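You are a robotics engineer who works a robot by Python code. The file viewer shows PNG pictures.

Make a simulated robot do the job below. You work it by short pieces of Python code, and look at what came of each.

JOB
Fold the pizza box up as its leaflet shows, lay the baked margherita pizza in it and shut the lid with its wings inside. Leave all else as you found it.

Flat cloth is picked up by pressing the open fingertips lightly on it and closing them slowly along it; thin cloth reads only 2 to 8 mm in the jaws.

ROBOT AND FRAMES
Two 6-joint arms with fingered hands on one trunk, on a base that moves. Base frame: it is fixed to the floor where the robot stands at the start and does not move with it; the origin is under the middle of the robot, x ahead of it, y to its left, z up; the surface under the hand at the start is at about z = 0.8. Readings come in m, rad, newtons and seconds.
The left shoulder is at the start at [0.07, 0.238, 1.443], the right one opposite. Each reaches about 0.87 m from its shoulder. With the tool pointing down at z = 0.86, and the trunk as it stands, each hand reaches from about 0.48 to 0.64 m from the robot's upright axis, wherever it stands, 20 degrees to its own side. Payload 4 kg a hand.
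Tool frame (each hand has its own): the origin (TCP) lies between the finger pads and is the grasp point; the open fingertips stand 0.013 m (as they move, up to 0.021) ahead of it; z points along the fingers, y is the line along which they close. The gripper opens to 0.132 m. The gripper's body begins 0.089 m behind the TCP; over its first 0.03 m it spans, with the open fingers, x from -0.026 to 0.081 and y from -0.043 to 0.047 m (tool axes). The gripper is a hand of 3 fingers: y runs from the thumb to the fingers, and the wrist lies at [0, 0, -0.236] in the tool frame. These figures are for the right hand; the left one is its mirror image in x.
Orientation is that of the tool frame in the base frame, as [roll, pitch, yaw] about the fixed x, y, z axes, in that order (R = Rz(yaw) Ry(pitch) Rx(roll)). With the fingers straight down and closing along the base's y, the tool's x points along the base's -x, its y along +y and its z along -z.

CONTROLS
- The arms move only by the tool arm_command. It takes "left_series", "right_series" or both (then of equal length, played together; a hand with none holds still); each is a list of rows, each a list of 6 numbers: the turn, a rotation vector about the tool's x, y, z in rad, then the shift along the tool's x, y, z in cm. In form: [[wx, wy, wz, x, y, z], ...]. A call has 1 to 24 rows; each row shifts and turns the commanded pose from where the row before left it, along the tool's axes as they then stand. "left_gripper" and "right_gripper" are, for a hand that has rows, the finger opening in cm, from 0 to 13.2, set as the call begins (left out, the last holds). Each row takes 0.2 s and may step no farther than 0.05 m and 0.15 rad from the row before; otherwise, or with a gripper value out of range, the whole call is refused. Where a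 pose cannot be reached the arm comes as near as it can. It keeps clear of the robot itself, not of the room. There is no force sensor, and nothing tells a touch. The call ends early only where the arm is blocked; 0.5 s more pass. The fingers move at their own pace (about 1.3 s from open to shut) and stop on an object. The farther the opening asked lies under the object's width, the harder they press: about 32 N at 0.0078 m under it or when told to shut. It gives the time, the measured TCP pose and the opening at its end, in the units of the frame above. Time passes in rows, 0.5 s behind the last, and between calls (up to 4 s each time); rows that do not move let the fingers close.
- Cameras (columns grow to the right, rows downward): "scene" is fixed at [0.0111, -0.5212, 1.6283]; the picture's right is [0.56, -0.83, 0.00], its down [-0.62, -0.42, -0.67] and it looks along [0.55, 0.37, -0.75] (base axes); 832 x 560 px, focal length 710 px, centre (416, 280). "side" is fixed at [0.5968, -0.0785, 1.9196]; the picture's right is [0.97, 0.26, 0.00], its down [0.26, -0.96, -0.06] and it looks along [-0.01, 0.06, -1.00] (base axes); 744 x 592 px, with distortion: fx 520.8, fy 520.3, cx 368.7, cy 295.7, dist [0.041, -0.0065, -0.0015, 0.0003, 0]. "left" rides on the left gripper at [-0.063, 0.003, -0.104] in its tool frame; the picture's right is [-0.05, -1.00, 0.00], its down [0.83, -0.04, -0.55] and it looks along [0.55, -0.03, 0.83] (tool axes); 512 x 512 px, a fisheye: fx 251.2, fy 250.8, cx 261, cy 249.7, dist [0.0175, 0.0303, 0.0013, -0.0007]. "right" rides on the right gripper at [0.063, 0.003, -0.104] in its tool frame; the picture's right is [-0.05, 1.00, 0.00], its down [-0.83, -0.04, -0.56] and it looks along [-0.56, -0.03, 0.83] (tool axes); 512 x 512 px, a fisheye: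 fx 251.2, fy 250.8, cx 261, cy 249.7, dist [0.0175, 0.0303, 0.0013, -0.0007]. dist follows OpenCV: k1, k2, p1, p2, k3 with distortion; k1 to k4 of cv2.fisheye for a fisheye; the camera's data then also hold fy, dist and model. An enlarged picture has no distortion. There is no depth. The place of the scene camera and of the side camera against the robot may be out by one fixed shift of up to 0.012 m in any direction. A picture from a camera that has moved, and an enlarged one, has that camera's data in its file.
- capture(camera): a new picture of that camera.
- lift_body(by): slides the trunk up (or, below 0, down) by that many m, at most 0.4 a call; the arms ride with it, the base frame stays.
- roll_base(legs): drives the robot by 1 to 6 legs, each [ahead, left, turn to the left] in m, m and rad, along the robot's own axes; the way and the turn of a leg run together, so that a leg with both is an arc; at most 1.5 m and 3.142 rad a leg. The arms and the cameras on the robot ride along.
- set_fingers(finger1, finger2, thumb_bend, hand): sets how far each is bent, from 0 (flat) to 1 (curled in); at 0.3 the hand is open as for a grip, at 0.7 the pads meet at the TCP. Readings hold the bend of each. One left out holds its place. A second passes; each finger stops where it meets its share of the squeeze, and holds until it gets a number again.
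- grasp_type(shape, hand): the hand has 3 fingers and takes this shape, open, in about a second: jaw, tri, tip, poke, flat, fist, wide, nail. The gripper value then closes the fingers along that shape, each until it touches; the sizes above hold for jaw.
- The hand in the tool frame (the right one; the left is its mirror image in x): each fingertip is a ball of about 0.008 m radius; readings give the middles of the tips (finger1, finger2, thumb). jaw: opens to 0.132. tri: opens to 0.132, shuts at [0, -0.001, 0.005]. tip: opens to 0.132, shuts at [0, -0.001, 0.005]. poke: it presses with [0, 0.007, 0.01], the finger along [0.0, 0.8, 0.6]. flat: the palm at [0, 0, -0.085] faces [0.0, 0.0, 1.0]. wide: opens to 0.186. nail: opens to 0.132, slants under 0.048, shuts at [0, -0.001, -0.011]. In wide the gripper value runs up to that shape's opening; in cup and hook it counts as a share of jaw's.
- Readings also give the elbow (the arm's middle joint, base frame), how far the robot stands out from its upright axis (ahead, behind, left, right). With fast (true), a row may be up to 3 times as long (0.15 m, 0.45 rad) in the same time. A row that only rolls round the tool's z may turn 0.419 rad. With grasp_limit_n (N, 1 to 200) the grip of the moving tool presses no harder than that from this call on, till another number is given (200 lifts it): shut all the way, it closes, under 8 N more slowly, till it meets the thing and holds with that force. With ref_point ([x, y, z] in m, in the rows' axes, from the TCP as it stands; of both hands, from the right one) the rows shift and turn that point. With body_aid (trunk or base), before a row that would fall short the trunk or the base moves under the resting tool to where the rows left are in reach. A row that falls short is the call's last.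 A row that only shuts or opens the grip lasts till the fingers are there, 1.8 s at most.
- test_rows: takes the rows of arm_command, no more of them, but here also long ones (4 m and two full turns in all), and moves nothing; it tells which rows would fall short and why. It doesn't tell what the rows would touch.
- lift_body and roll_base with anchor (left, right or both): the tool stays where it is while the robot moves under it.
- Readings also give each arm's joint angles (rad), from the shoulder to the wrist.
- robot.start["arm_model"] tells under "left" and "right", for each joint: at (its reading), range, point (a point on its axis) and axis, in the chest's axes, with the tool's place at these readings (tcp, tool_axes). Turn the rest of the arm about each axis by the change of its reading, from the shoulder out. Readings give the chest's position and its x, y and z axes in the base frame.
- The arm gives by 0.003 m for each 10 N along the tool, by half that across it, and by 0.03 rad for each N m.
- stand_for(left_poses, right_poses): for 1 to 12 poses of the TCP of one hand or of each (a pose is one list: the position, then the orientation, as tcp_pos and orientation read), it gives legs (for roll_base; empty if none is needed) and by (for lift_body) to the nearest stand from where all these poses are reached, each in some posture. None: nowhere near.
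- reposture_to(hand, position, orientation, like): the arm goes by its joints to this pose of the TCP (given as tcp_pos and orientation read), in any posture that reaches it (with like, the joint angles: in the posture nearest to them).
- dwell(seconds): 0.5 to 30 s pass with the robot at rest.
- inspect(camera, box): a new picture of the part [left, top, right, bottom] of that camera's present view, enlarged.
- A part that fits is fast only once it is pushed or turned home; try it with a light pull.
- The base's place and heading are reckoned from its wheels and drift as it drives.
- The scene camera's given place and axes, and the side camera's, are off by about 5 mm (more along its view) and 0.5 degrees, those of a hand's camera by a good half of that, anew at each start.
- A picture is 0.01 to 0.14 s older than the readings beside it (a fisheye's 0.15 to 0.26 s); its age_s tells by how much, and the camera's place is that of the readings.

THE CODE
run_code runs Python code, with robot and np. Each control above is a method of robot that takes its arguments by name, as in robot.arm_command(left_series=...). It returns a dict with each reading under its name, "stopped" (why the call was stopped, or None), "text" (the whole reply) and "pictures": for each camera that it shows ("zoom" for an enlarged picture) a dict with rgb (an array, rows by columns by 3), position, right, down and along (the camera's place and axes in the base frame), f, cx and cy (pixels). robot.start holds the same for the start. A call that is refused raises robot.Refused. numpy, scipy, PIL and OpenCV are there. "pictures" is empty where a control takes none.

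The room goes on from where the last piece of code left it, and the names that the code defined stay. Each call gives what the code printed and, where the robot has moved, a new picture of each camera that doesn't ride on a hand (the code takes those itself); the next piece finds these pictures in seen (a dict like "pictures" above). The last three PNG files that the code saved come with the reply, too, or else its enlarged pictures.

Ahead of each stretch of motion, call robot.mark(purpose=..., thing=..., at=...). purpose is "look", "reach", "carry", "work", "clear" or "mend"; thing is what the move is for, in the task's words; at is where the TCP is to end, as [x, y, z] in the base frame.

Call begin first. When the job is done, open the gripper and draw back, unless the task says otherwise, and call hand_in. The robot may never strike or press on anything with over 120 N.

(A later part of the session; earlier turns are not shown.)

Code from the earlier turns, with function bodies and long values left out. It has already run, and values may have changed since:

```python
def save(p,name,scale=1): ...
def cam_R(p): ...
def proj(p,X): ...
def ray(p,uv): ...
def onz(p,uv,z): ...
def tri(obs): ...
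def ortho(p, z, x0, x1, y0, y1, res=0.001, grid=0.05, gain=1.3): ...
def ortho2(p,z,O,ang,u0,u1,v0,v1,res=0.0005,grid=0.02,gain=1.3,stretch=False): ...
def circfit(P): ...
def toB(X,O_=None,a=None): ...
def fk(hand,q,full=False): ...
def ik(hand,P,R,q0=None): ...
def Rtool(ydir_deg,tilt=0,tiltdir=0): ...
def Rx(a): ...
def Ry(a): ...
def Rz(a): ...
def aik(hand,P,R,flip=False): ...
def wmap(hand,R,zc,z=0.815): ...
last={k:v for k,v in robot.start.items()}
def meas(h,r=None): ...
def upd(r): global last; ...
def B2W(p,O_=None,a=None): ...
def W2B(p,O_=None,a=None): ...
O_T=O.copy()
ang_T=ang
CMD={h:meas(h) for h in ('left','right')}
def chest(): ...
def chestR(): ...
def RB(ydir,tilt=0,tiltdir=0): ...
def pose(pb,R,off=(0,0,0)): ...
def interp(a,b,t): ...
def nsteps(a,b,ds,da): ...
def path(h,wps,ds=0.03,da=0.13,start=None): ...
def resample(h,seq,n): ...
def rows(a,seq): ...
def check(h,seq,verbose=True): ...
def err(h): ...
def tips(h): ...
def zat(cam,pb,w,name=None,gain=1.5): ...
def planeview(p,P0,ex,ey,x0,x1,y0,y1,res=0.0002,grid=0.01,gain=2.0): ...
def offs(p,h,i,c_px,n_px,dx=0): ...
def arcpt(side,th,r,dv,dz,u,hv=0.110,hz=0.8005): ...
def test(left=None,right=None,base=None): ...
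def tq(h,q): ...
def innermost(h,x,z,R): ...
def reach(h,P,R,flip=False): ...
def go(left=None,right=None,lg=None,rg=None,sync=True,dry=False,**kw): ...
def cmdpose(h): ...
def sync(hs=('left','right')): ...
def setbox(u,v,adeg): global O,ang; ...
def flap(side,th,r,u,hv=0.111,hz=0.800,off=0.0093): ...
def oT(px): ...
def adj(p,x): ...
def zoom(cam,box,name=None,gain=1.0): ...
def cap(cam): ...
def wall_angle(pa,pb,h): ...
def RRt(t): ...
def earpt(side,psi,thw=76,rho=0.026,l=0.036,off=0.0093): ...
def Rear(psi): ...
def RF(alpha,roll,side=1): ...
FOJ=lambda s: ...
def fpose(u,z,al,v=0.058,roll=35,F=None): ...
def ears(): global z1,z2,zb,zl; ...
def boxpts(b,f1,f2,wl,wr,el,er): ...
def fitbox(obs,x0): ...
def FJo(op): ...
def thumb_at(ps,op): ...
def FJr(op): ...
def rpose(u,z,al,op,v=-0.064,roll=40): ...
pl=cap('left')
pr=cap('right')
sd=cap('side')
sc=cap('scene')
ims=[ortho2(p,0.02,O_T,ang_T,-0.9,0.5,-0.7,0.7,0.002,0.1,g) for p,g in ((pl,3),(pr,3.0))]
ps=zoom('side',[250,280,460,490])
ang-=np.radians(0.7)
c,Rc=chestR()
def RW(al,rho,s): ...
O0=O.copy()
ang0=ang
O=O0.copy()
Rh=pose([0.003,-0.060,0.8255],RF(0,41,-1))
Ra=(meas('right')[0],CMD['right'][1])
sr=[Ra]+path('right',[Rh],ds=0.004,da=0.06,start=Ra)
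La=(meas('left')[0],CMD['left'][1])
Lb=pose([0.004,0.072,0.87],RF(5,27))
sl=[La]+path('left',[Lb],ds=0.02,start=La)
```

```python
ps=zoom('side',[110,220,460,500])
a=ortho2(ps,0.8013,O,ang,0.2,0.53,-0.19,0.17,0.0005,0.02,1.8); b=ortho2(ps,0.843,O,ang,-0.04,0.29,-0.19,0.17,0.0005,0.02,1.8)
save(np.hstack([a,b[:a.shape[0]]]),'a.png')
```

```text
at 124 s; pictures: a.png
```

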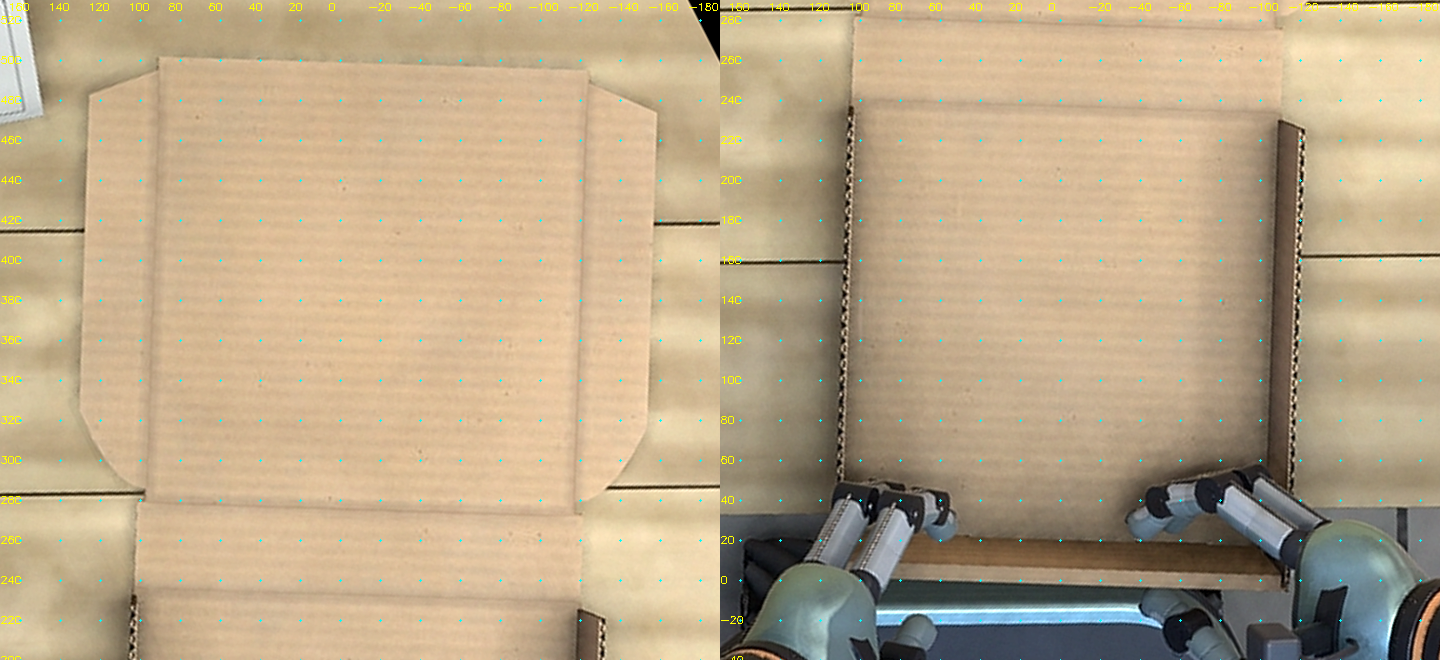

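```python
O=B2W([0.0005,-0.0023,0])[:2]
Rh=pose([0.0035,-0.058,0.8255],RF(0,41,-1))
robot.mark(purpose='reach',thing='front wall of the pizza box',at=list(map(float,Rh[0])))
go(right=[Rh]*2,rg=0)
print(tips('right'))
Oa,anga=O.copy(),ang
c,Rc=chestR(); O1=(np.r_[c[:2],0]+Rc@np.array([0.305,0.0,0]))[:2]; ang1=last['robot x, y, heading'][2]
UE=-0.145-W2B(np.r_[O1,0.8],O_T,ang_T)[0]; print('edge at box u',UE)
def tipped(ps,th,ue):
    # turn a pose with the box about the table's edge, front going down
    piv=B2W([ue,0,0.799]); Rt=Rz(ang)@Ry(-np.radians(th))@Rz(-ang)
    return (piv+Rt@(ps[0]-piv),Rt@ps[1])
sr=[]
n=12
for i in range(1,n+1):
    t=min(1,i/10); t=t*t*(3-2*t)*0.5+0.5*t
    O=Oa+(O1-Oa)*t; ang=anga+(ang1-anga)*t
    ue=-0.145-W2B(np.r_[O,0.8],O_T,ang_T)[0]
    sr.append(tipped(pose([0.0035,-0.058,0.8255],RF(0,41,-1)),10*max(0,(i-7)/5),ue))
O=O1.copy(); ang=ang1
TH5=np.array([0,-0.0335,0.0035])
Lh=pose([0.352,0.19,0.845],RW(25,40,1),TH5)
Lm=interp(CMD['left'],Lh,0.4); Lm=(Lm[0]+Rz(ang)@np.array([0,0.02,0.035]),Lm[1])
sl=path('left',[Lm,Lh],ds=0.03,da=0.14)
print(len(sl),[round(reach('left',*p[:2])[1],2) for p in sl]); print([round(reach('right',*p[:2])[1],2) for p in sr])
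print([W2B(p[0]).round(3) for p in sl])
go(left=sl,right=sr,dry=True,sync=False)
```

```text
right rows 2 min margin 0.06 body at 0 q_end [ 0.12 -0.12  0.    1.33  0.6  -1.45 -0.04]
left at [0.0058 0.0735 0.8683] err mm [ 2.3 -0.8 -1.7] deg [-0.1  0.2  0.1] gap 0.0402
right at [ 0.0021 -0.0579  0.8247] err mm [-1.4  0.1 -0.8] deg [-0.2 -0.2 -0.3] gap 0.0096
[[ 0.0135 -0.0456  0.8293]
 [ 0.016  -0.0623  0.8129]
 [-0.0134 -0.0541  0.8208]]
edge at box u 0.1621960689802168
14 [np.float64(0.11), np.float64(0.13), np.float64(0.16), np.float64(0.19), np.float64(0.21), np.float64(0.24), np.float64(0.25), np.float64(0.27), np.float64(0.28), np.float64(0.29), np.float64(0.32), np.float64(0.34), np.float64(0.38), np.float64(0.27)]
[np.float64(0.06), np.float64(0.06), np.float64(0.07), np.float64(0.07), np.float64(0.07), np.float64(0.08), np.float64(0.08), np.float64(0.09), np.float64(0.09), np.float64(0.1), np.float64(0.1), np.float64(0.1)]
[array([0.157, 0.107, 0.876]), array([0.17 , 0.115, 0.881]), array([0.183, 0.123, 0.887]), array([0.197, 0.13 , 0.893]), array([0.21 , 0.138, 0.898]), array([0.223, 0.146, 0.904]), array([0.238, 0.149, 0.899]), array([0.253, 0.151, 0.895]), array([0.268, 0.154, 0.89 ]), array([0.282, 0.156, 0.885]), array([0.297, 0.159, 0.881]), array([0.312, 0.161, 0.876]), array([0.327, 0.164, 0.872]), array([0.342, 0.167, 0.867])]
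left rows 14 min margin 0.11 body at 0 q_end [ 0.62  0.14  0.    0.67  0.96 -1.13 -2.15]
right rows 14 min margin 0.06 body at 0 q_end [-0.38 -0.08  0.    1.72  0.68 -1.27 -0.29]
at 125 s; pictures: scene, side
```

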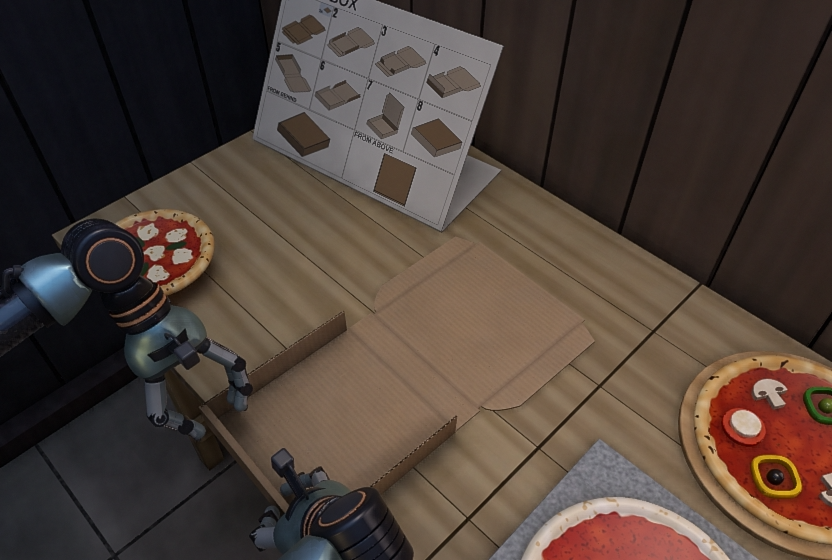

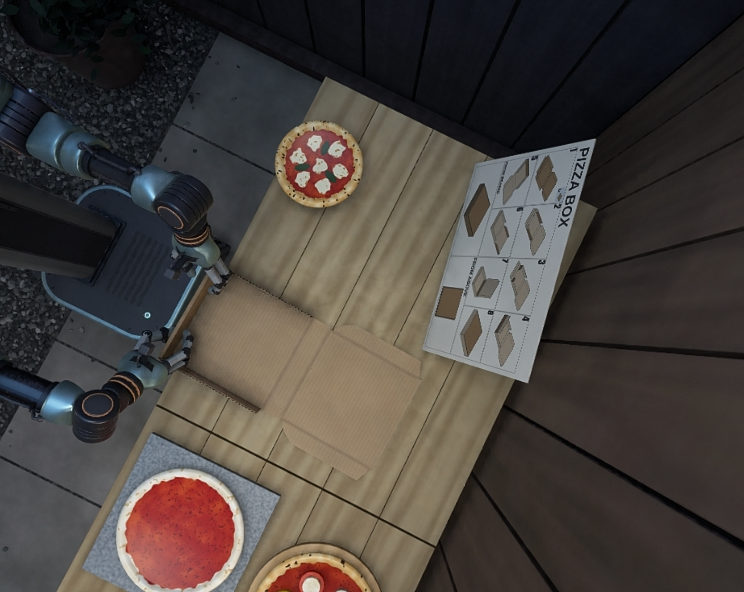

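```python
sr=[]
for i in range(1,n+1):
    t=min(1,i/10); t=t*t*(3-2*t)*0.5+0.5*t
    O=Oa+(O1-Oa)*t; ang=anga+(ang1-anga)*t
    ue=-0.145-W2B(np.r_[O,0.8],O_T,ang_T)[0]
    sr.append(tipped(pose([0.0035,-0.058,0.8255],Rz(np.radians(1.66*t))@RF(0,41,-1)),10*max(0,(i-7)/5),ue))
O=O1.copy(); ang=ang1
Rflat=pose([0.0035,-0.058,0.8255],Rz(np.radians(1.66))@RF(0,41,-1))
robot.mark(purpose='carry',thing='pizza box, drawn back and tipped to lift its lid',at=list(map(float,sr[-1][0])))
go(left=sl,right=sr,lg=5.0,sync=False)
print(tips('left'),tips('right'))
pl=cap('left'); pr=cap('right'); save(np.clip(np.hstack([pl['rgb'],pr['rgb']])*2.0,0,255).astype(np.uint8),'c.png',1.5)
zb=zat('scene',[0.33,0.0,0.83],420,'b.png',1.8)
ps=zoom('side',[80,200,430,480],'a.png',1.8)
```

```text
left rows 14 min margin 0.11 body at 0 q_end [ 0.62  0.14  0.    0.67  0.96 -1.13 -2.15]
right rows 14 min margin 0.06 body at 0 q_end [-0.37 -0.08  0.    1.71  0.67 -1.29 -0.3 ]
left at [0.3449 0.166  0.8661] err mm [ 3.1 -0.6 -0.8] deg [-0.4  0.  -0.1] gap 0.0494
right at [ 0.0008 -0.0576  0.7965] err mm [-0.5  0.4 -1. ] deg [-0.2  0.2 -0.1] gap 0.0071
[[0.3264 0.1383 0.8774]
 [0.3483 0.1374 0.8876]
 [0.3556 0.1891 0.843 ]] [[ 0.0064 -0.0448  0.8015]
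 [ 0.0098 -0.0644  0.7867]
 [-0.0115 -0.0563  0.7916]]
at 128 s; pictures: scene, side, c.png, b.png, a.png
```

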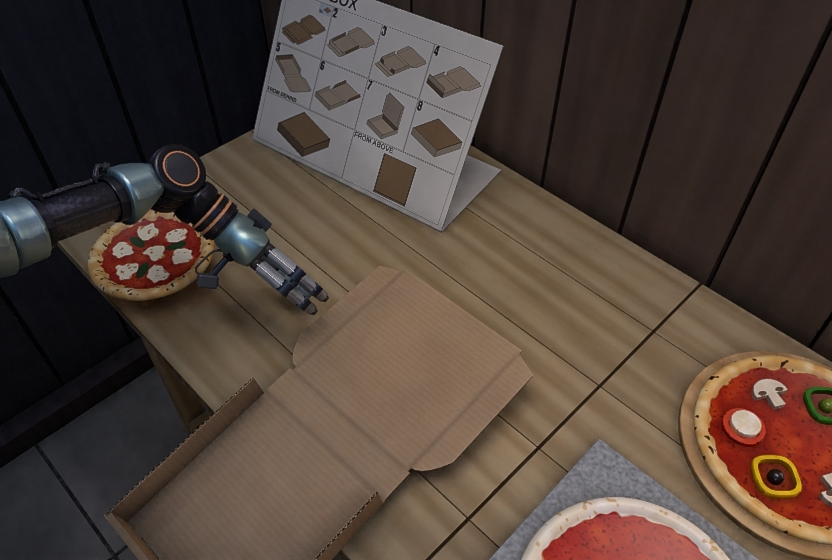

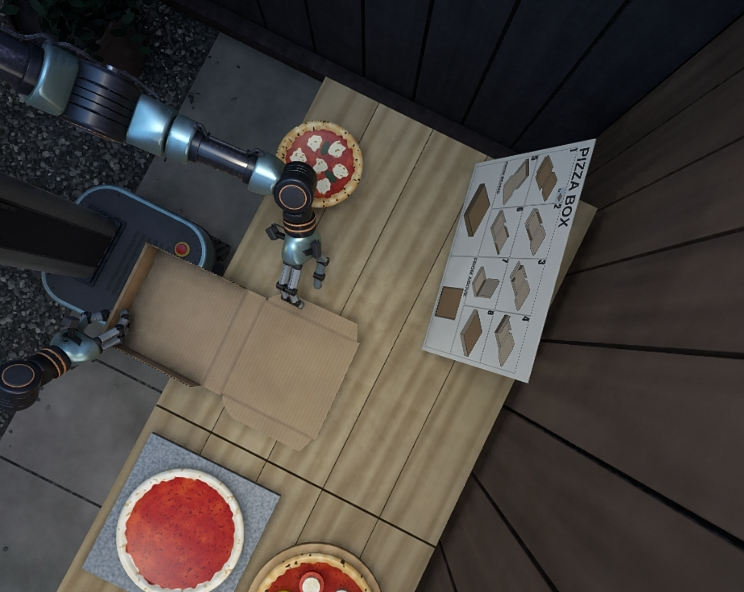

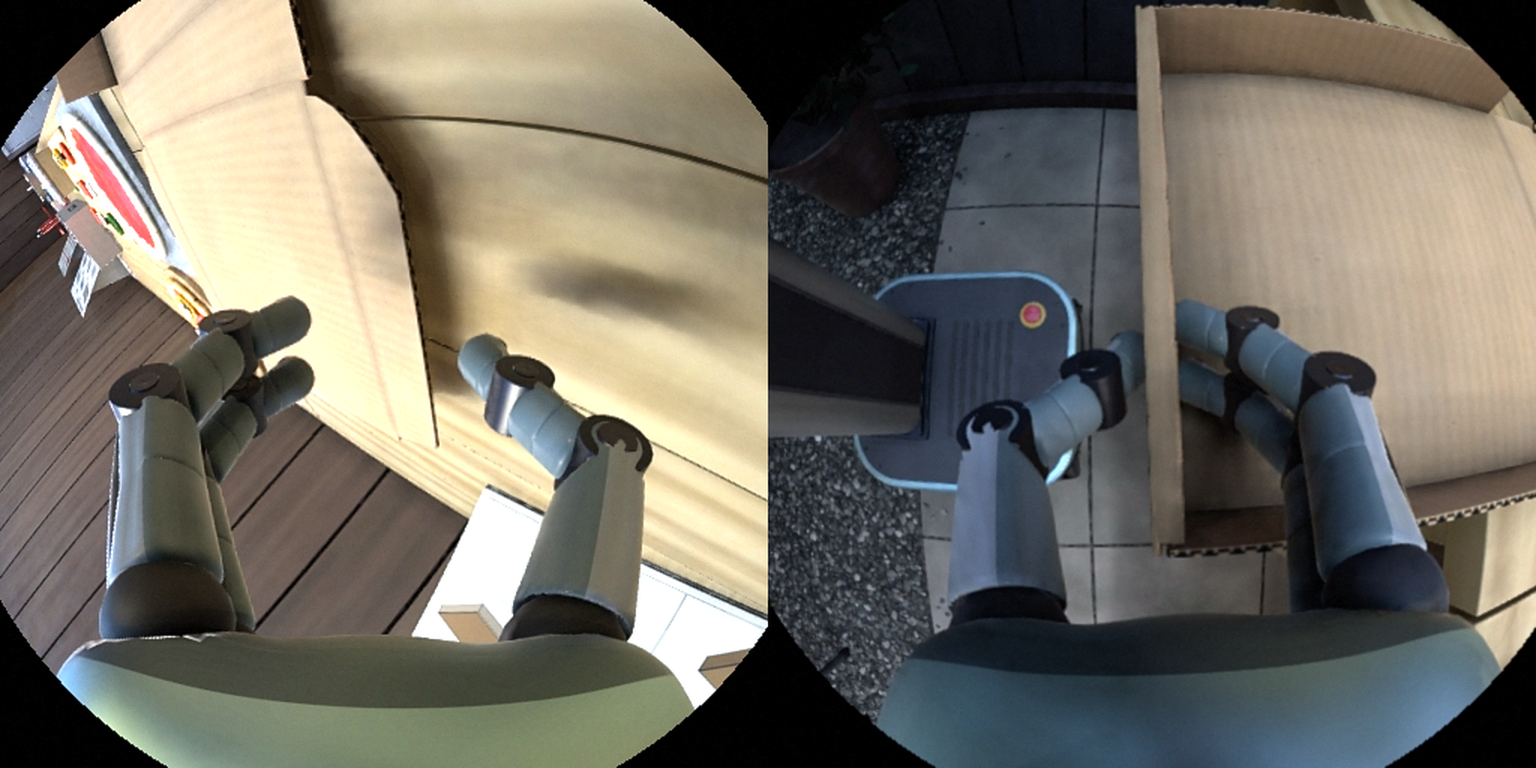

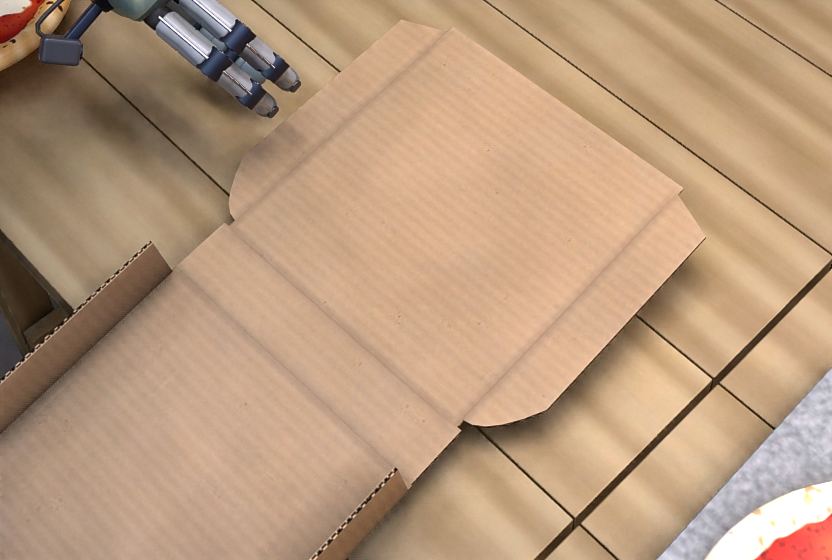

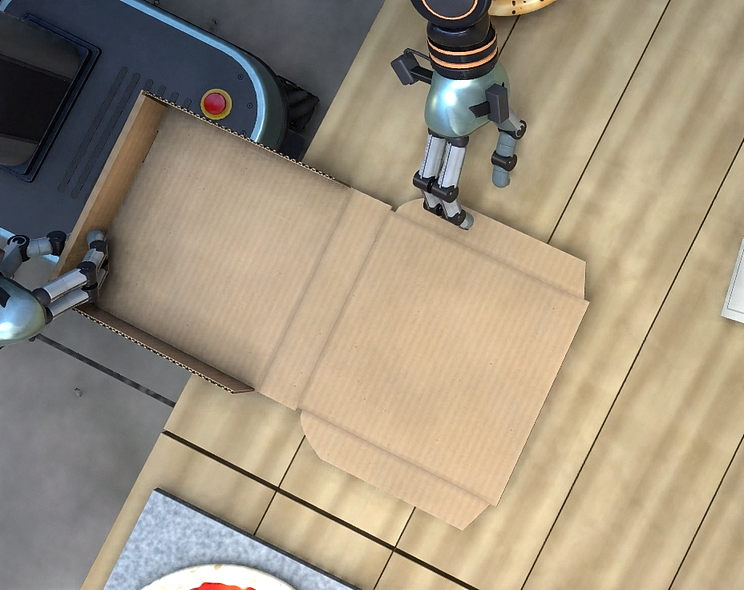

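```python
P={'Lwing far':((402,20),(584,262)),'lid far L':((452,28),(590,301)),'lid far R':((682,189),(496,506)),'Rwing far':((705,238),(461,529)),'Rwing near':((547,410),(316,458)),'hinge L':((229,224),(391,207)),'hinge R':((461,430),(297,410))}
for k,(a,b) in P.items():
    t=tri([(zb,a),(ps,b)]); t=t[0] if isinstance(t,tuple) else t
    print(k,W2B(t))
t=tri([(pl,(438/1.5,445/1.5)),(ps,(584,262))]); t=t[0] if isinstance(t,tuple) else t; print('Lwing far by hand cam',W2B(t))
t=tri([(pl,(309/1.5,79/1.5)),(ps,(391,207))]); t=t[0] if isinstance(t,tuple) else t; print('hinge L by hand cam',W2B(t))
print(last['left_fingertips'],last['left_bend'])
```

```text
Lwing far [0.467  0.1542 0.8431]
lid far L [0.4888 0.1228 0.8417]
lid far R [ 0.4937 -0.0931  0.8448]
Rwing far [ 0.4736 -0.1281  0.8443]
Rwing near [ 0.3161 -0.1334  0.8305]
hinge L [0.2691 0.1181 0.8179]
hinge R [ 0.2751 -0.1022  0.8183]
Lwing far by hand cam [0.4656 0.1521 0.8429]
hinge L by hand cam [0.2688 0.1191 0.8235]
[[-0.012, 0.0328, 0.0042], [0.0122, 0.0334, 0.0048], [0.0, -0.0341, 0.0044]] [0.55, 0.55, 0.55]
at 128 s; pictures: none, as the robot has not moved
```

```python
O=B2W([-0.001,0.0005,0])[:2]; ang+=np.radians(1.55)
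TH5=np.array([0,-0.0341,0.0044]); FL5=np.array([-0.012,0.033,0.0044])
def wpose(s,rho,al=30,u=0.36,v=0.134,z=0.8155): return pose([u,s*v,z],RW(al,rho,s),TH5)
def camlow(ps,h):
    sx=-1 if h=='left' else 1
    return min((W2B(ps[0]+ps[1]@np.array([sx*0.083,y,z])) for y in (-0.015,0.018) for z in (-0.085,-0.125)),key=lambda p:p[2])
Li0=wpose(1,40,26,v=0.158,z=0.817); Li=wpose(1,40,27)
Lp=wpose(1,0,30,z=0.8105)
for p in (Li0,Li,wpose(1,20),wpose(1,0),Lp): print(W2B(p[0]),'finger',W2B(p[0]+p[1]@FL5),'cam',camlow(p,'left'),reach('left',*p)[1:])
robot.mark(purpose='reach',thing='left wing of the lid',at=list(map(float,Li[0])))
go(left=path('left',[Li0+(0.015,),Li+(0.01,)]))
print(tips('left'))
pl=cap('left'); save(np.clip(pl['rgb']*1.6,0,255).astype(np.uint8),'c.png',1.5)
zb=zat('scene',[0.35,0.12,0.83],170,'b.png',1.8)
```

```text
[0.3489 0.1347 0.8397] finger [0.3303 0.1066 0.8505] cam [0.25   0.2008 0.8532] (np.float64(0.161812306764068), 'stretch')
[0.3485 0.1107 0.838 ] finger [0.3297 0.0826 0.8485] cam [0.2494 0.1768 0.8498] (np.float64(0.1912302112607771), 'stretch')
[0.3521 0.1035 0.8292] finger [0.3381 0.0709 0.8294] cam [0.2428 0.1466 0.8524] (np.float64(0.1308474478318644), 'body')
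[0.3578 0.0999 0.8193] finger [0.3496 0.0669 0.8095] cam [0.2434 0.1149 0.8514] (np.float64(-0.002814734055105697), 'body')
[0.3578 0.0999 0.8143] finger [0.3496 0.0669 0.8045] cam [0.2434 0.1149 0.8464] (np.float64(0.0028703197995815916), 'body')
left rows 6 min margin 0.16 stretch at 2 q_end [ 0.62  0.05  0.    0.59  0.94 -0.98 -2.2 ]
left at [0.3511 0.1089 0.8381] err mm [ 2.6 -1.8  0.1] deg [ 0.   0.3 -0. ] gap 0.0497
right at [ 0.0001 -0.0582  0.7966] err mm [-0.6  0.4 -0.9] deg [-0.2  0.2 -0.1] gap 0.0071
[[0.3323 0.0811 0.8487]
 [0.354  0.0803 0.8595]
 [0.3625 0.1322 0.8155]]
at 130 s; pictures: scene, side, c.png, b.png
```

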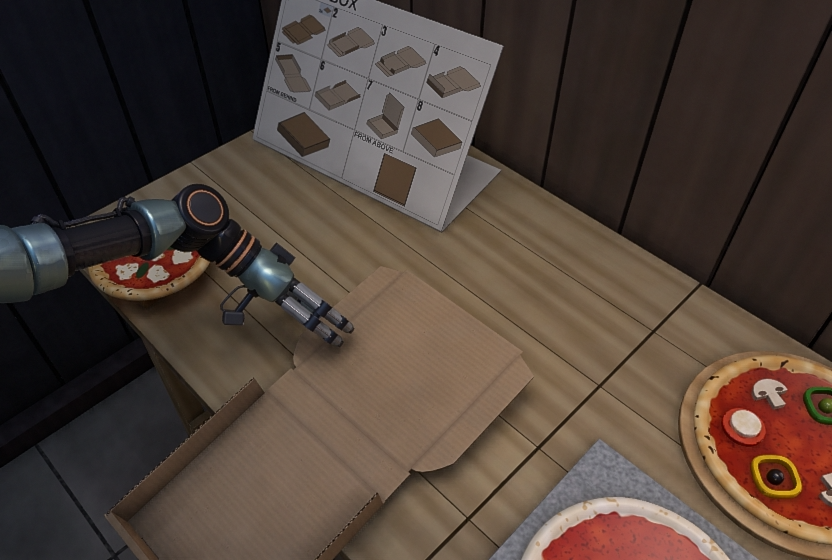

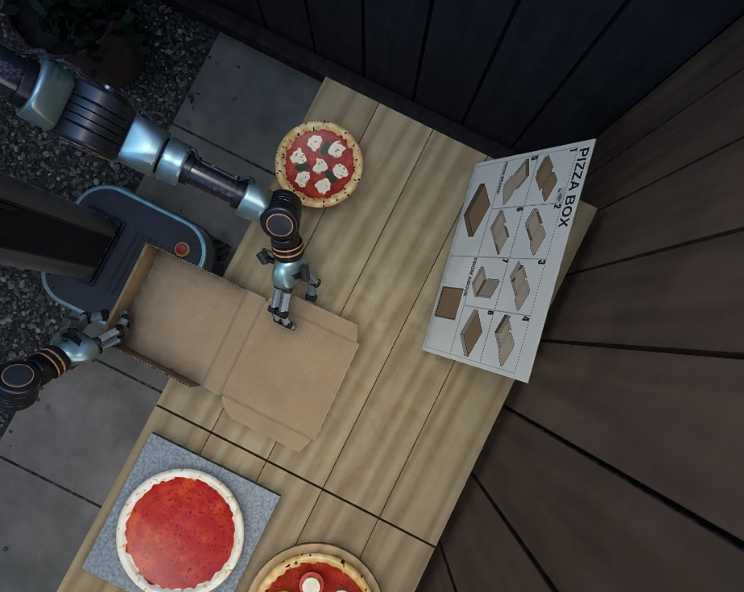

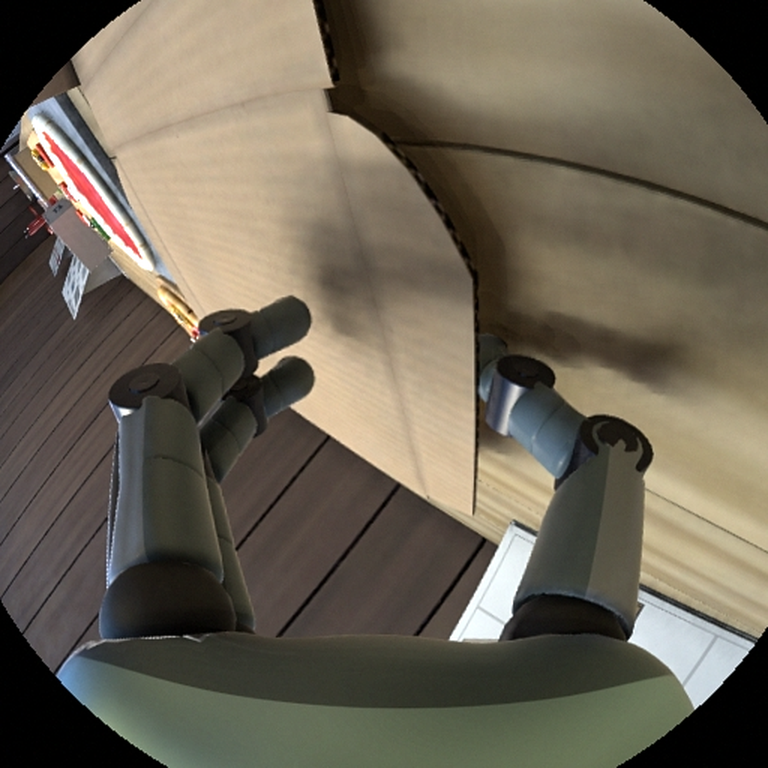

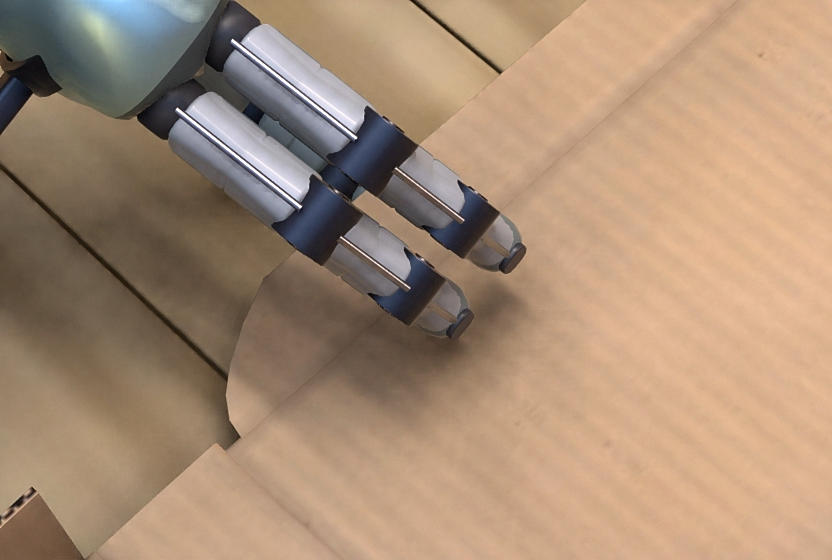

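```python
def wfin(s,rho,z,al=29,u=0.349,v=0.067): return pose([u,s*v,z],RW(al,rho,s),FL5*np.array([s,1,1]))
La=wfin(1,22,0.8315); Lb=wfin(1,1.5,0.8105); Lp=wfin(1,1.0,0.8045)
for p in (La,Lb,Lp): print(W2B(p[0]),'thumb',W2B(p[0]+p[1]@TH5),reach('left',*p)[1:])
sl=path('left',[La,Lb,Lp+(0.003,)],ds=0.008,da=0.1)
sr=path('right',[Rflat],ds=0.008)
robot.mark(purpose='work',thing='left wing of the lid',at=list(map(float,Lp[0])))
go(left=sl,right=sr,sync=False)
print(tips('left'),last['left_fingertips'],last['left_bend'])
pl=cap('left'); save(np.clip(pl['rgb']*1.6,0,255).astype(np.uint8),'c.png',1.5)
zb=zat('scene',[0.36,0.10,0.83],170,'b.png',1.8)
za=zat('side',[0.40,0.10,0.82],130,'a.png',1.8)
```

```text
[0.3635 0.0992 0.8301] thumb [0.3717 0.1292 0.8153] (np.float64(0.16792568990095363), 'body')
[0.3578 0.1001 0.8194] thumb [0.3603 0.1341 0.8148] (np.float64(0.013579141127050352), 'body')
[0.3576 0.1001 0.8137] thumb [0.3601 0.1341 0.8093] (np.float64(0.016918659886679024), 'body')
left rows 10 min margin 0.01 body at 7 q_end [ 0.52 -0.23  0.    0.78 -0.31 -0.82 -1.33]
right rows 10 min margin 0.10 body at 3 q_end [-0.3  -0.08  0.    1.76  0.64 -1.51 -0.11]
left at [0.3603 0.0974 0.8218] err mm [ 2.7 -2.7  8.1] deg [-0.7 -0.5  0. ] gap 0.0506
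right at [-0.0006 -0.0603  0.8238] err mm [-3.5 -1.7 -1.7] deg [-0.1 -0.  -0.2] gap 0.0067
[[0.352  0.065  0.8129]
 [0.3731 0.064  0.8245]
 [0.3628 0.1314 0.8171]] [[-0.0118, 0.0322, 0.0045], [0.0122, 0.0334, 0.0048], [0.0, -0.0341, 0.0044]] [0.56, 0.55, 0.55]
at 132 s; pictures: scene, side, c.png, b.png, a.png
```

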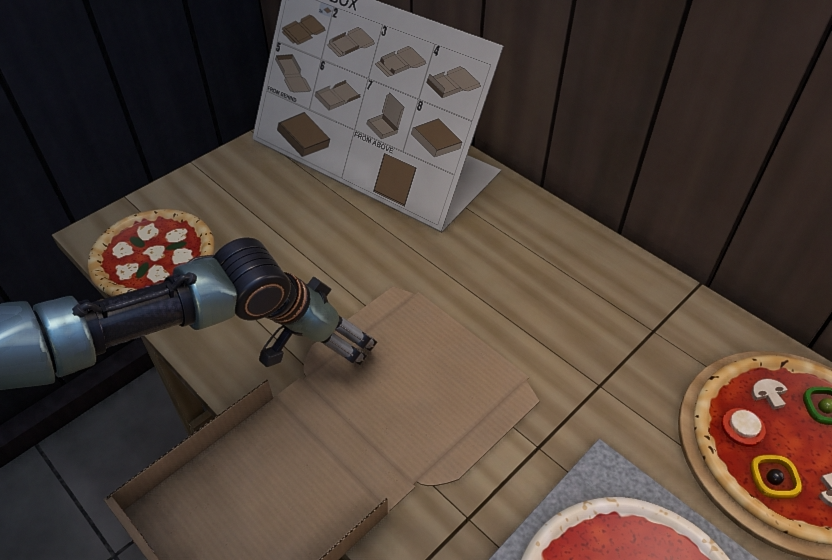

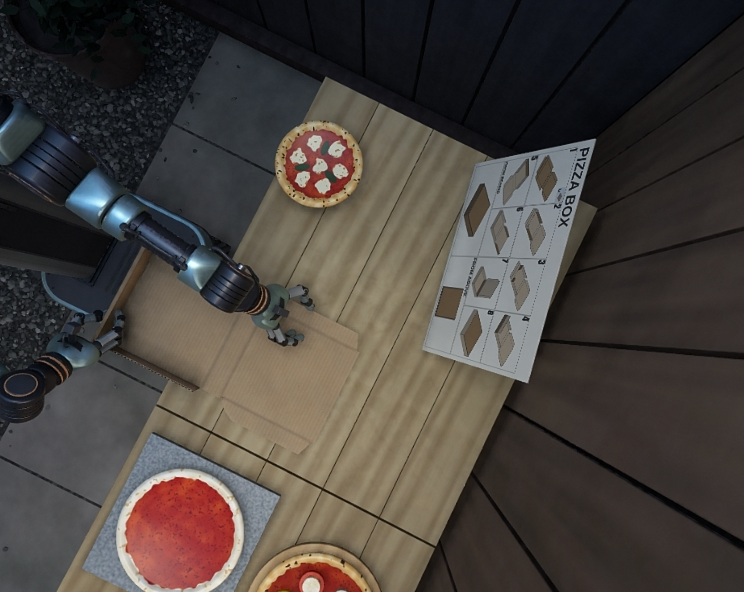

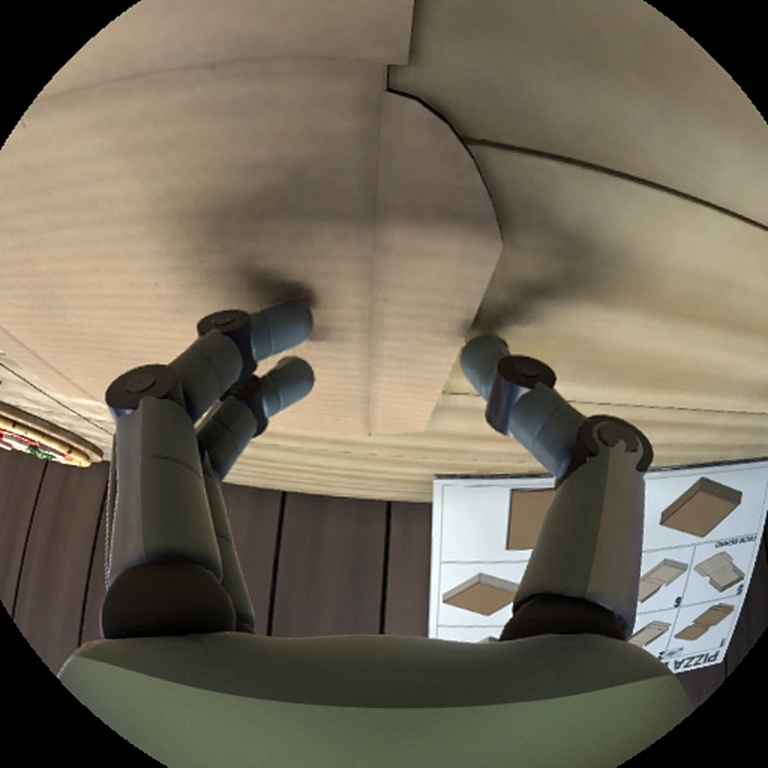

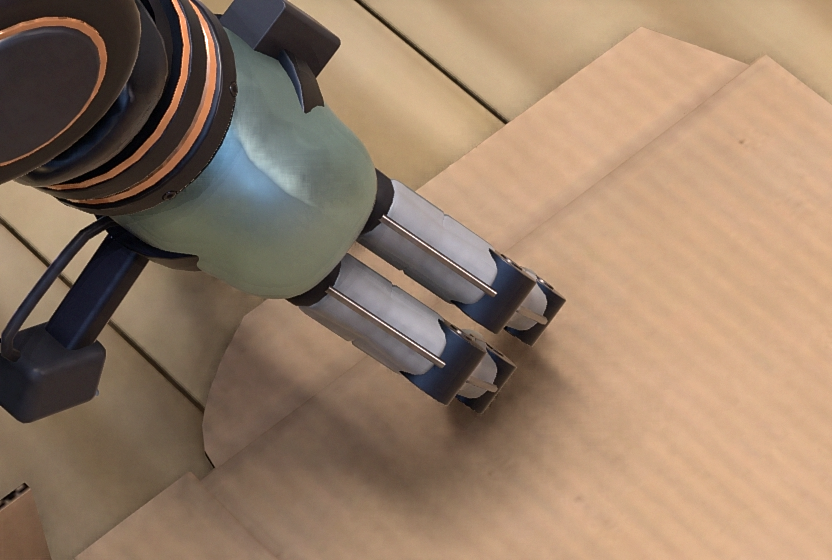

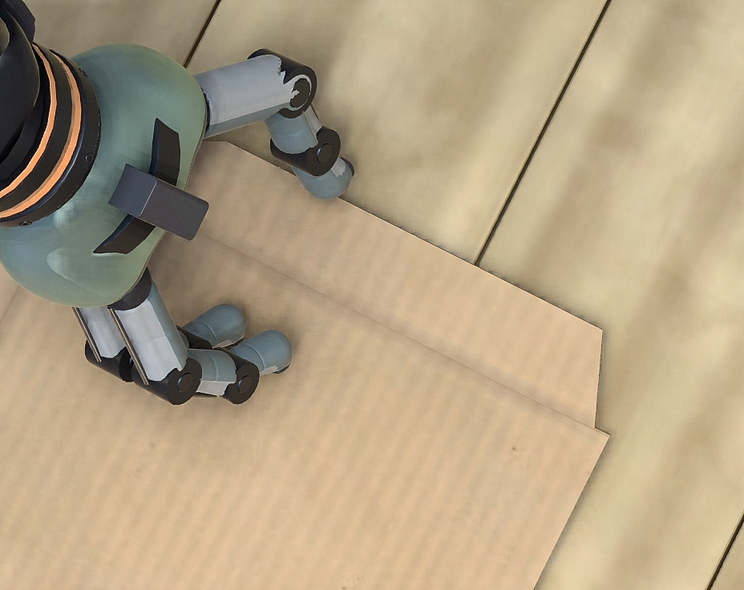

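```python
for k,uv in (('lid far L',(609,435)),('Lwing far',(602,329)),('crease',(300,290))): print(k,W2B(onz(za,uv,0.8013)))
TH3=np.array([0,-0.025,0.004])
L1=(meas('left')[0]+np.array([0,0,0.004]),CMD['left'][1])
L2=pose([0.36,0.150,0.835],RW(28,16,1),TH5)
L3=pose([0.365,0.165,0.819],RW(28,47,1),TH3)
sl=[L1]+path('left',[L2,L3],ds=0.02,da=0.13,start=L1)
O_=O.copy(); a_=ang
O=O1.copy(); ang=ang1
tp=[tipped(Rflat,t,UE) for t in (2.5,5,7.5,10.5)]
O=O_; ang=a_
sr=[Rflat]*(len(sl)-4)+tp
print(len(sl),[W2B(p[0]+p[1]@TH3).round(3) for p in sl])
robot.mark(purpose='mend',thing='left wing of the lid',at=list(map(float,L3[0])))
go(left=sl,right=sr,lg=3.3)
print(tips('left'),last['left_fingertips'])
pl=cap('left'); save(np.clip(pl['rgb']*1.6,0,255).astype(np.uint8),'c.png',1.5)
zb=zat('scene',[0.38,0.04,0.83],330,'b.png',1.8)
ps=zat('side',[0.38,0.04,0.83],200,'a.png',1.8)
```

```text
lid far L [0.5002 0.0896 0.8013]
Lwing far [0.4814 0.1245 0.8013]
crease [0.3725 0.0908 0.8013]
9 [array([0.363, 0.122, 0.822]), array([0.361, 0.129, 0.827]), array([0.36 , 0.135, 0.832]), array([0.359, 0.141, 0.838]), array([0.36 , 0.147, 0.834]), array([0.361, 0.151, 0.83 ]), array([0.363, 0.156, 0.826]), array([0.364, 0.161, 0.822]), array([0.365, 0.165, 0.819])]
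left rows 9 min margin -0.28 far at 8 q_end None
right rows 9 min margin 0.09 body at 0 q_end [-0.37 -0.09  0.    1.7   0.67 -1.29 -0.31]
left hand would fall short: row 9 (row 9: the arm is stretched; short by 0.005 m and 0.07 rad; the last pose is in reach with the trunk moved by -0.15 m; with body_aid the robot looks for a place from which the rows are in reach)
left fingertips at the last pose, as now bent (base frame): [[0.437, -0.074, 0.848], [0.458, -0.08, 0.86], [0.477, -0.036, 0.812]]
right fingertips at the last pose, as now bent (base frame): [[0.082, -0.188, 0.8], [0.081, -0.207, 0.785], [0.062, -0.195, 0.79]]
Traceback (most recent call last):
  File "code110", line 14, in <module>
    go(left=sl,right=sr,lg=3.3)
    ~~^^^^^^^^^^^^^^^^^^^^^^^^^
  File "code32", line 12, in go
    if not dry: raise Exception('not in reach')
                ^^^^^^^^^^^^^^^^^^^^^^^^^^^^^^^
Exception: not in reach
at 132 s; pictures: scene, side
```

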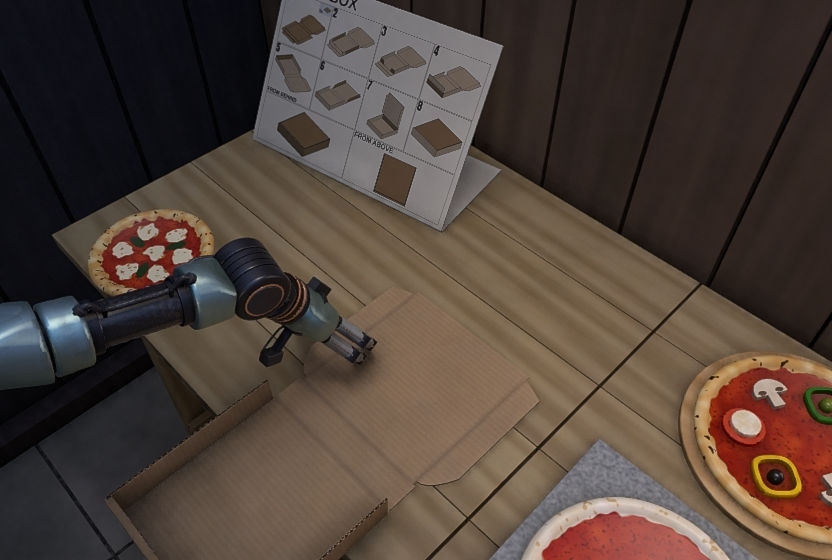

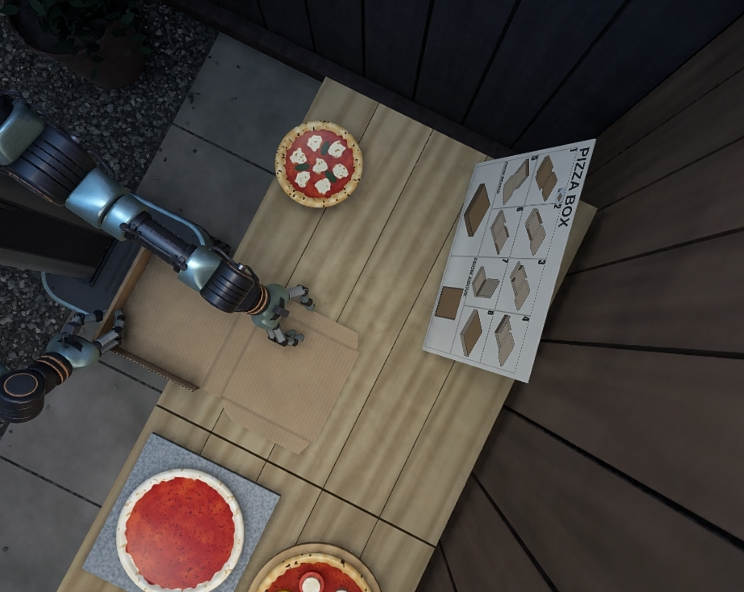

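```python
for al in (26,28,30,33):
  for u in (0.345,0.352,0.358):
    p=pose([u,0.152,0.819],RW(al,45,1),TH3); print(al,u,'%.2f'%reach('left',*p)[1],end=' | ')
  print()
```

```text
26 0.345 -0.07 | 26 0.352 -0.14 | 26 0.358 -0.18 | 
28 0.345 0.02 | 28 0.352 -0.11 | 28 0.358 -0.16 | 
30 0.345 0.08 | 30 0.352 -0.08 | 30 0.358 -0.13 | 
33 0.345 0.14 | 33 0.352 0.03 | 33 0.358 -0.10 |
at 132 s; pictures: none, as the robot has not moved
```

```python
def reach_dz(h,ps,dz): return reach(h,ps[0]-np.array([0,0,dz]),ps[1])
for dz in (0,-0.05,-0.08,-0.11,-0.15):
    o=[]
    for p in (pose([0.365,0.155,0.819],RW(28,45,1),TH3),pose([0.35,0.055,0.8045],RW(28,0,1),FL5),pose([0.35,0.09,0.8095],RW(28,0,1))):
        q,m,w_=reach_dz('left',p,dz); o.append('%.2f%s'%(m,w_[:3]))
    for p in (Rflat,tp[-1]):
        q,m,w_=reach_dz('right',p,dz); o.append('%.2f%s'%(m,w_[:3]))
    print(dz,o,q.round(2))
print(last['left_elbow'],last['right_elbow'])
```

```text
0 ['-0.22far', '0.02bod', '0.01bod', '0.09bod', '0.09bod'] [-0.37 -0.09  0.    1.7   0.67 -1.29 -0.31]
-0.05 ['0.26str', '-0.03bod', '-0.04bod', '0.07bod', '0.07bod'] [-0.41 -0.11  0.    1.89  0.63 -1.41 -0.23]
-0.08 ['0.41bod', '-0.05bod', '-0.07bod', '0.05bod', '0.06bod'] [-0.42 -0.12  0.    2.    0.61 -1.49 -0.18]
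-0.11 ['0.41bod', '-0.07bod', '-0.08bod', '0.03bod', '0.04bod'] [-0.42 -0.14  0.    2.09  0.59 -1.57 -0.13]
-0.15 ['0.42bod', '-0.09bod', '-0.10bod', '0.01bod', '0.01bod'] [-0.41 -0.17  0.    2.21  0.57 -1.69 -0.08]
[0.0646, 0.0307, 1.1266] [-0.2539, -0.2863, 1.0691]
at 132 s; pictures: none, as the robot has not moved
```

```python
L2=pose([0.352,0.155,0.836],RW(30,16,1),TH5)
L3=pose([0.338,0.176,0.822],RW(30,44,1),TH3)
sl=[L1]+path('left',[L2,L3],ds=0.02,da=0.13,start=L1)
sh=Rz(ang)@np.array([-0.010,0.02,0])
O=O1.copy(); ang=ang1
N=len(sl); sr=[]
for i in range(N):
    t=np.clip((i-2)/(N-3),0,1); th=11*np.clip((i-(N-5))/4,0,1)
    sr.append(tipped((Rflat[0]+sh*t,Rflat[1]),th,UE))
Rflat=(Rflat[0]+sh,Rflat[1])
O=O_; ang=a_
print([round(reach('left',*p[:2])[1],2) for p in sl])
robot.mark(purpose='mend',thing='left wing of the lid',at=list(map(float,L3[0])))
go(left=sl,right=sr,lg=3.3)
print(tips('left'),last['left_fingertips'])
pl=cap('left'); save(np.clip(pl['rgb']*1.6,0,255).astype(np.uint8),'c.png',1.5)
zb=zat('scene',[0.38,0.04,0.83],330,'b.png',1.8)
ps=zat('side',[0.38,0.04,0.83],200,'a.png',1.8)
```

```text
[np.float64(0.02), np.float64(0.04), np.float64(0.08), np.float64(0.12), np.float64(0.2), np.float64(0.27), np.float64(0.35), np.float64(0.21)]
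left rows 8 min margin 0.02 body at 0 q_end [ 0.57  0.16  0.    0.61  1.14 -1.06 -2.37]
right rows 8 min margin 0.03 body at 7 q_end [-0.4  -0.15  0.    1.71  0.62 -1.26 -0.35]
left at [0.3313 0.16   0.8376] err mm [ 3.4 -0.8 -1.9] deg [ 0.2 -0.1 -0.1] gap 0.0339
right at [-0.0095 -0.0385  0.7897] err mm [-0.5  0.  -3. ] deg [-0.1  0.2  0.1] gap 0.0066
[[0.3146 0.1397 0.843 ]
 [0.3354 0.1392 0.8551]
 [0.3414 0.1762 0.8195]] [[-0.0117, 0.0237, 0.0047], [0.0124, 0.0241, 0.005], [-0.0004, -0.026, 0.0038]]
at 135 s; pictures: scene, side, c.png, b.png, a.png
```

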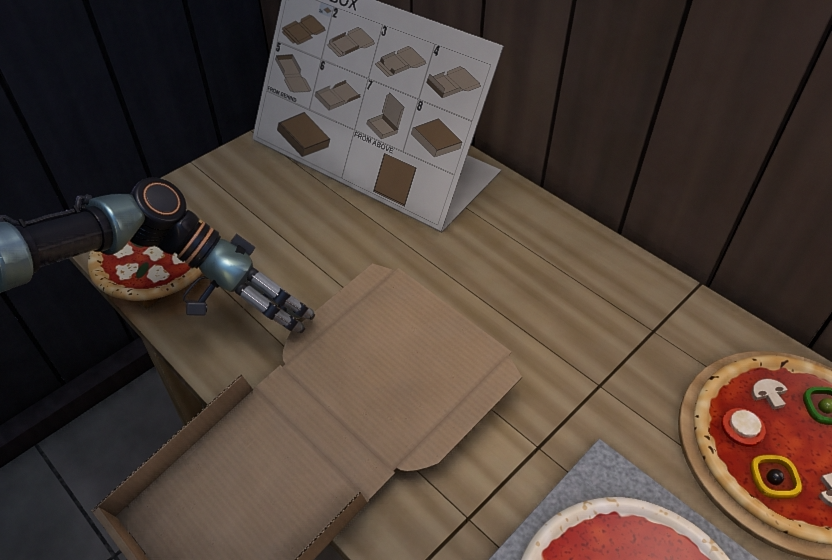

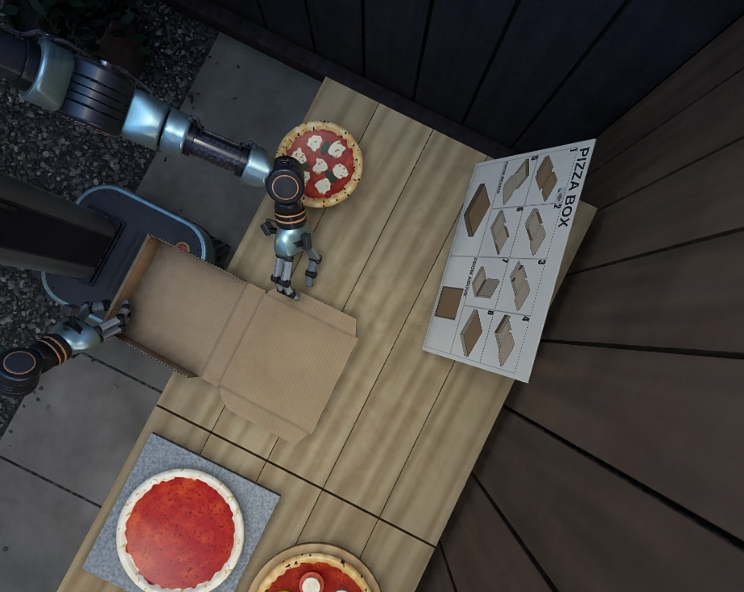

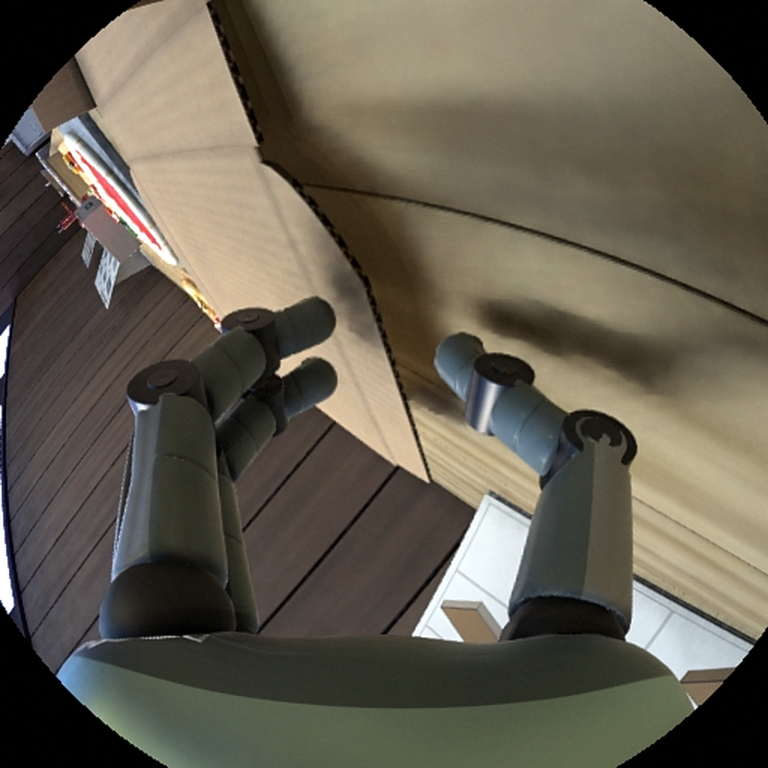

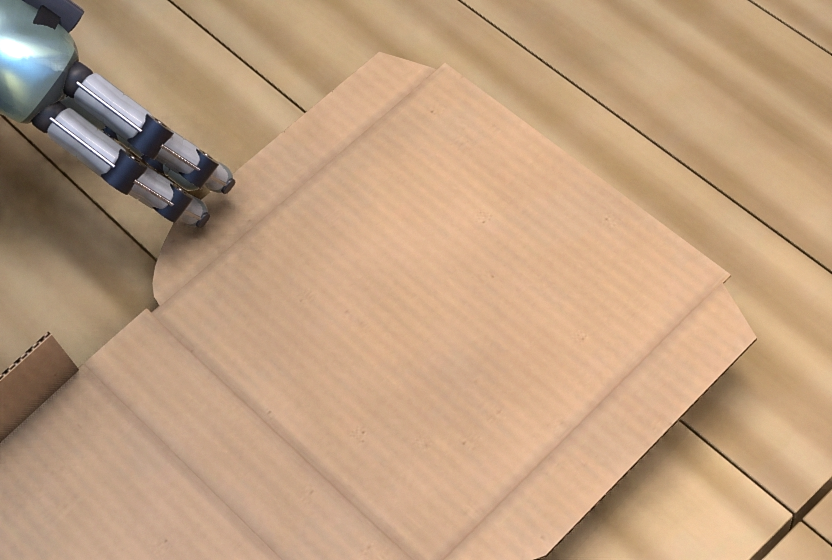

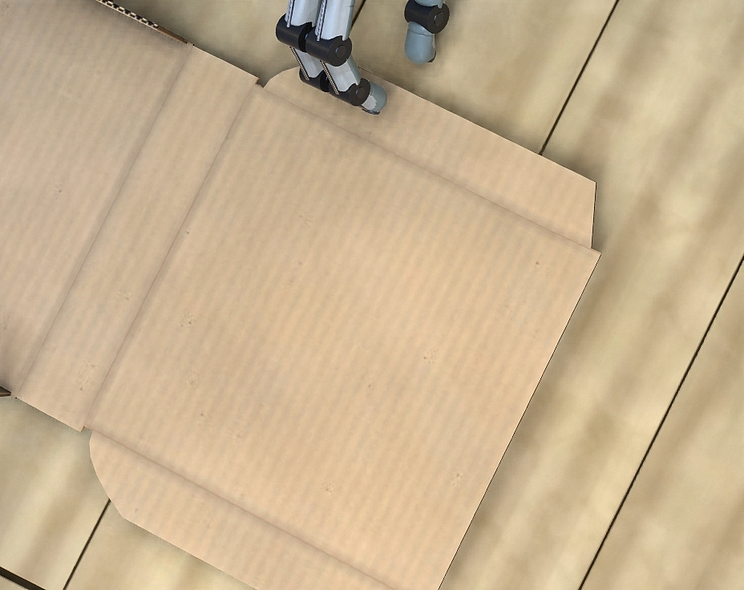

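```python
def T3(*obs):
    t=tri(list(obs)); return W2B(t[0] if isinstance(t,tuple) else t)
print('Lwing far',T3((zb,(379,52)),(ps,(595,182))),T3((pl,(430/1.5,482/1.5)),(ps,(595,182))))
print('lid far L',T3((zb,(445,63)),(ps,(601,253))))
print('lid far R',T3((zb,(730,278)),(ps,(437,594))))
print('back wall corner',T3((zb,(148,309)),(ps,(259,78))),T3((pl,(261/1.5,146/1.5)),(ps,(259,78))))
print('wing root',T3((zb,(159,305)),(ps,(264,87))),T3((pl,(262/1.5,162/1.5)),(ps,(264,87))))
print('wing edge kink',W2B(onz(pl,(369/1.5,287/1.5),0.829)),W2B(onz(ps,(370,73),0.83)),W2B(onz(ps,(400,88),0.831)))
print('crease',[W2B(onz(ps,uv,0.831)) for uv in ((340,124),(400,153),(500,203))])
```

```text
Lwing far [0.4663 0.1505 0.8453] [0.4651 0.1478 0.8478]
lid far L [0.4859 0.116  0.8461]
lid far R [ 0.4831 -0.0947  0.8368]
back wall corner [0.2663 0.125  0.818 ] [0.2658 0.1248 0.8243]
wing root [0.2715 0.1216 0.8198] [0.2708 0.1213 0.825 ]
wing edge kink [0.3096 0.1507 0.829 ] [0.3245 0.154  0.83  ] [0.3436 0.1533 0.831 ]
crease [array([0.3214, 0.1209, 0.831 ]), array([0.359 , 0.1201, 0.831 ]), array([0.422 , 0.1179, 0.831 ])]
at 135 s; pictures: none, as the robot has not moved
```

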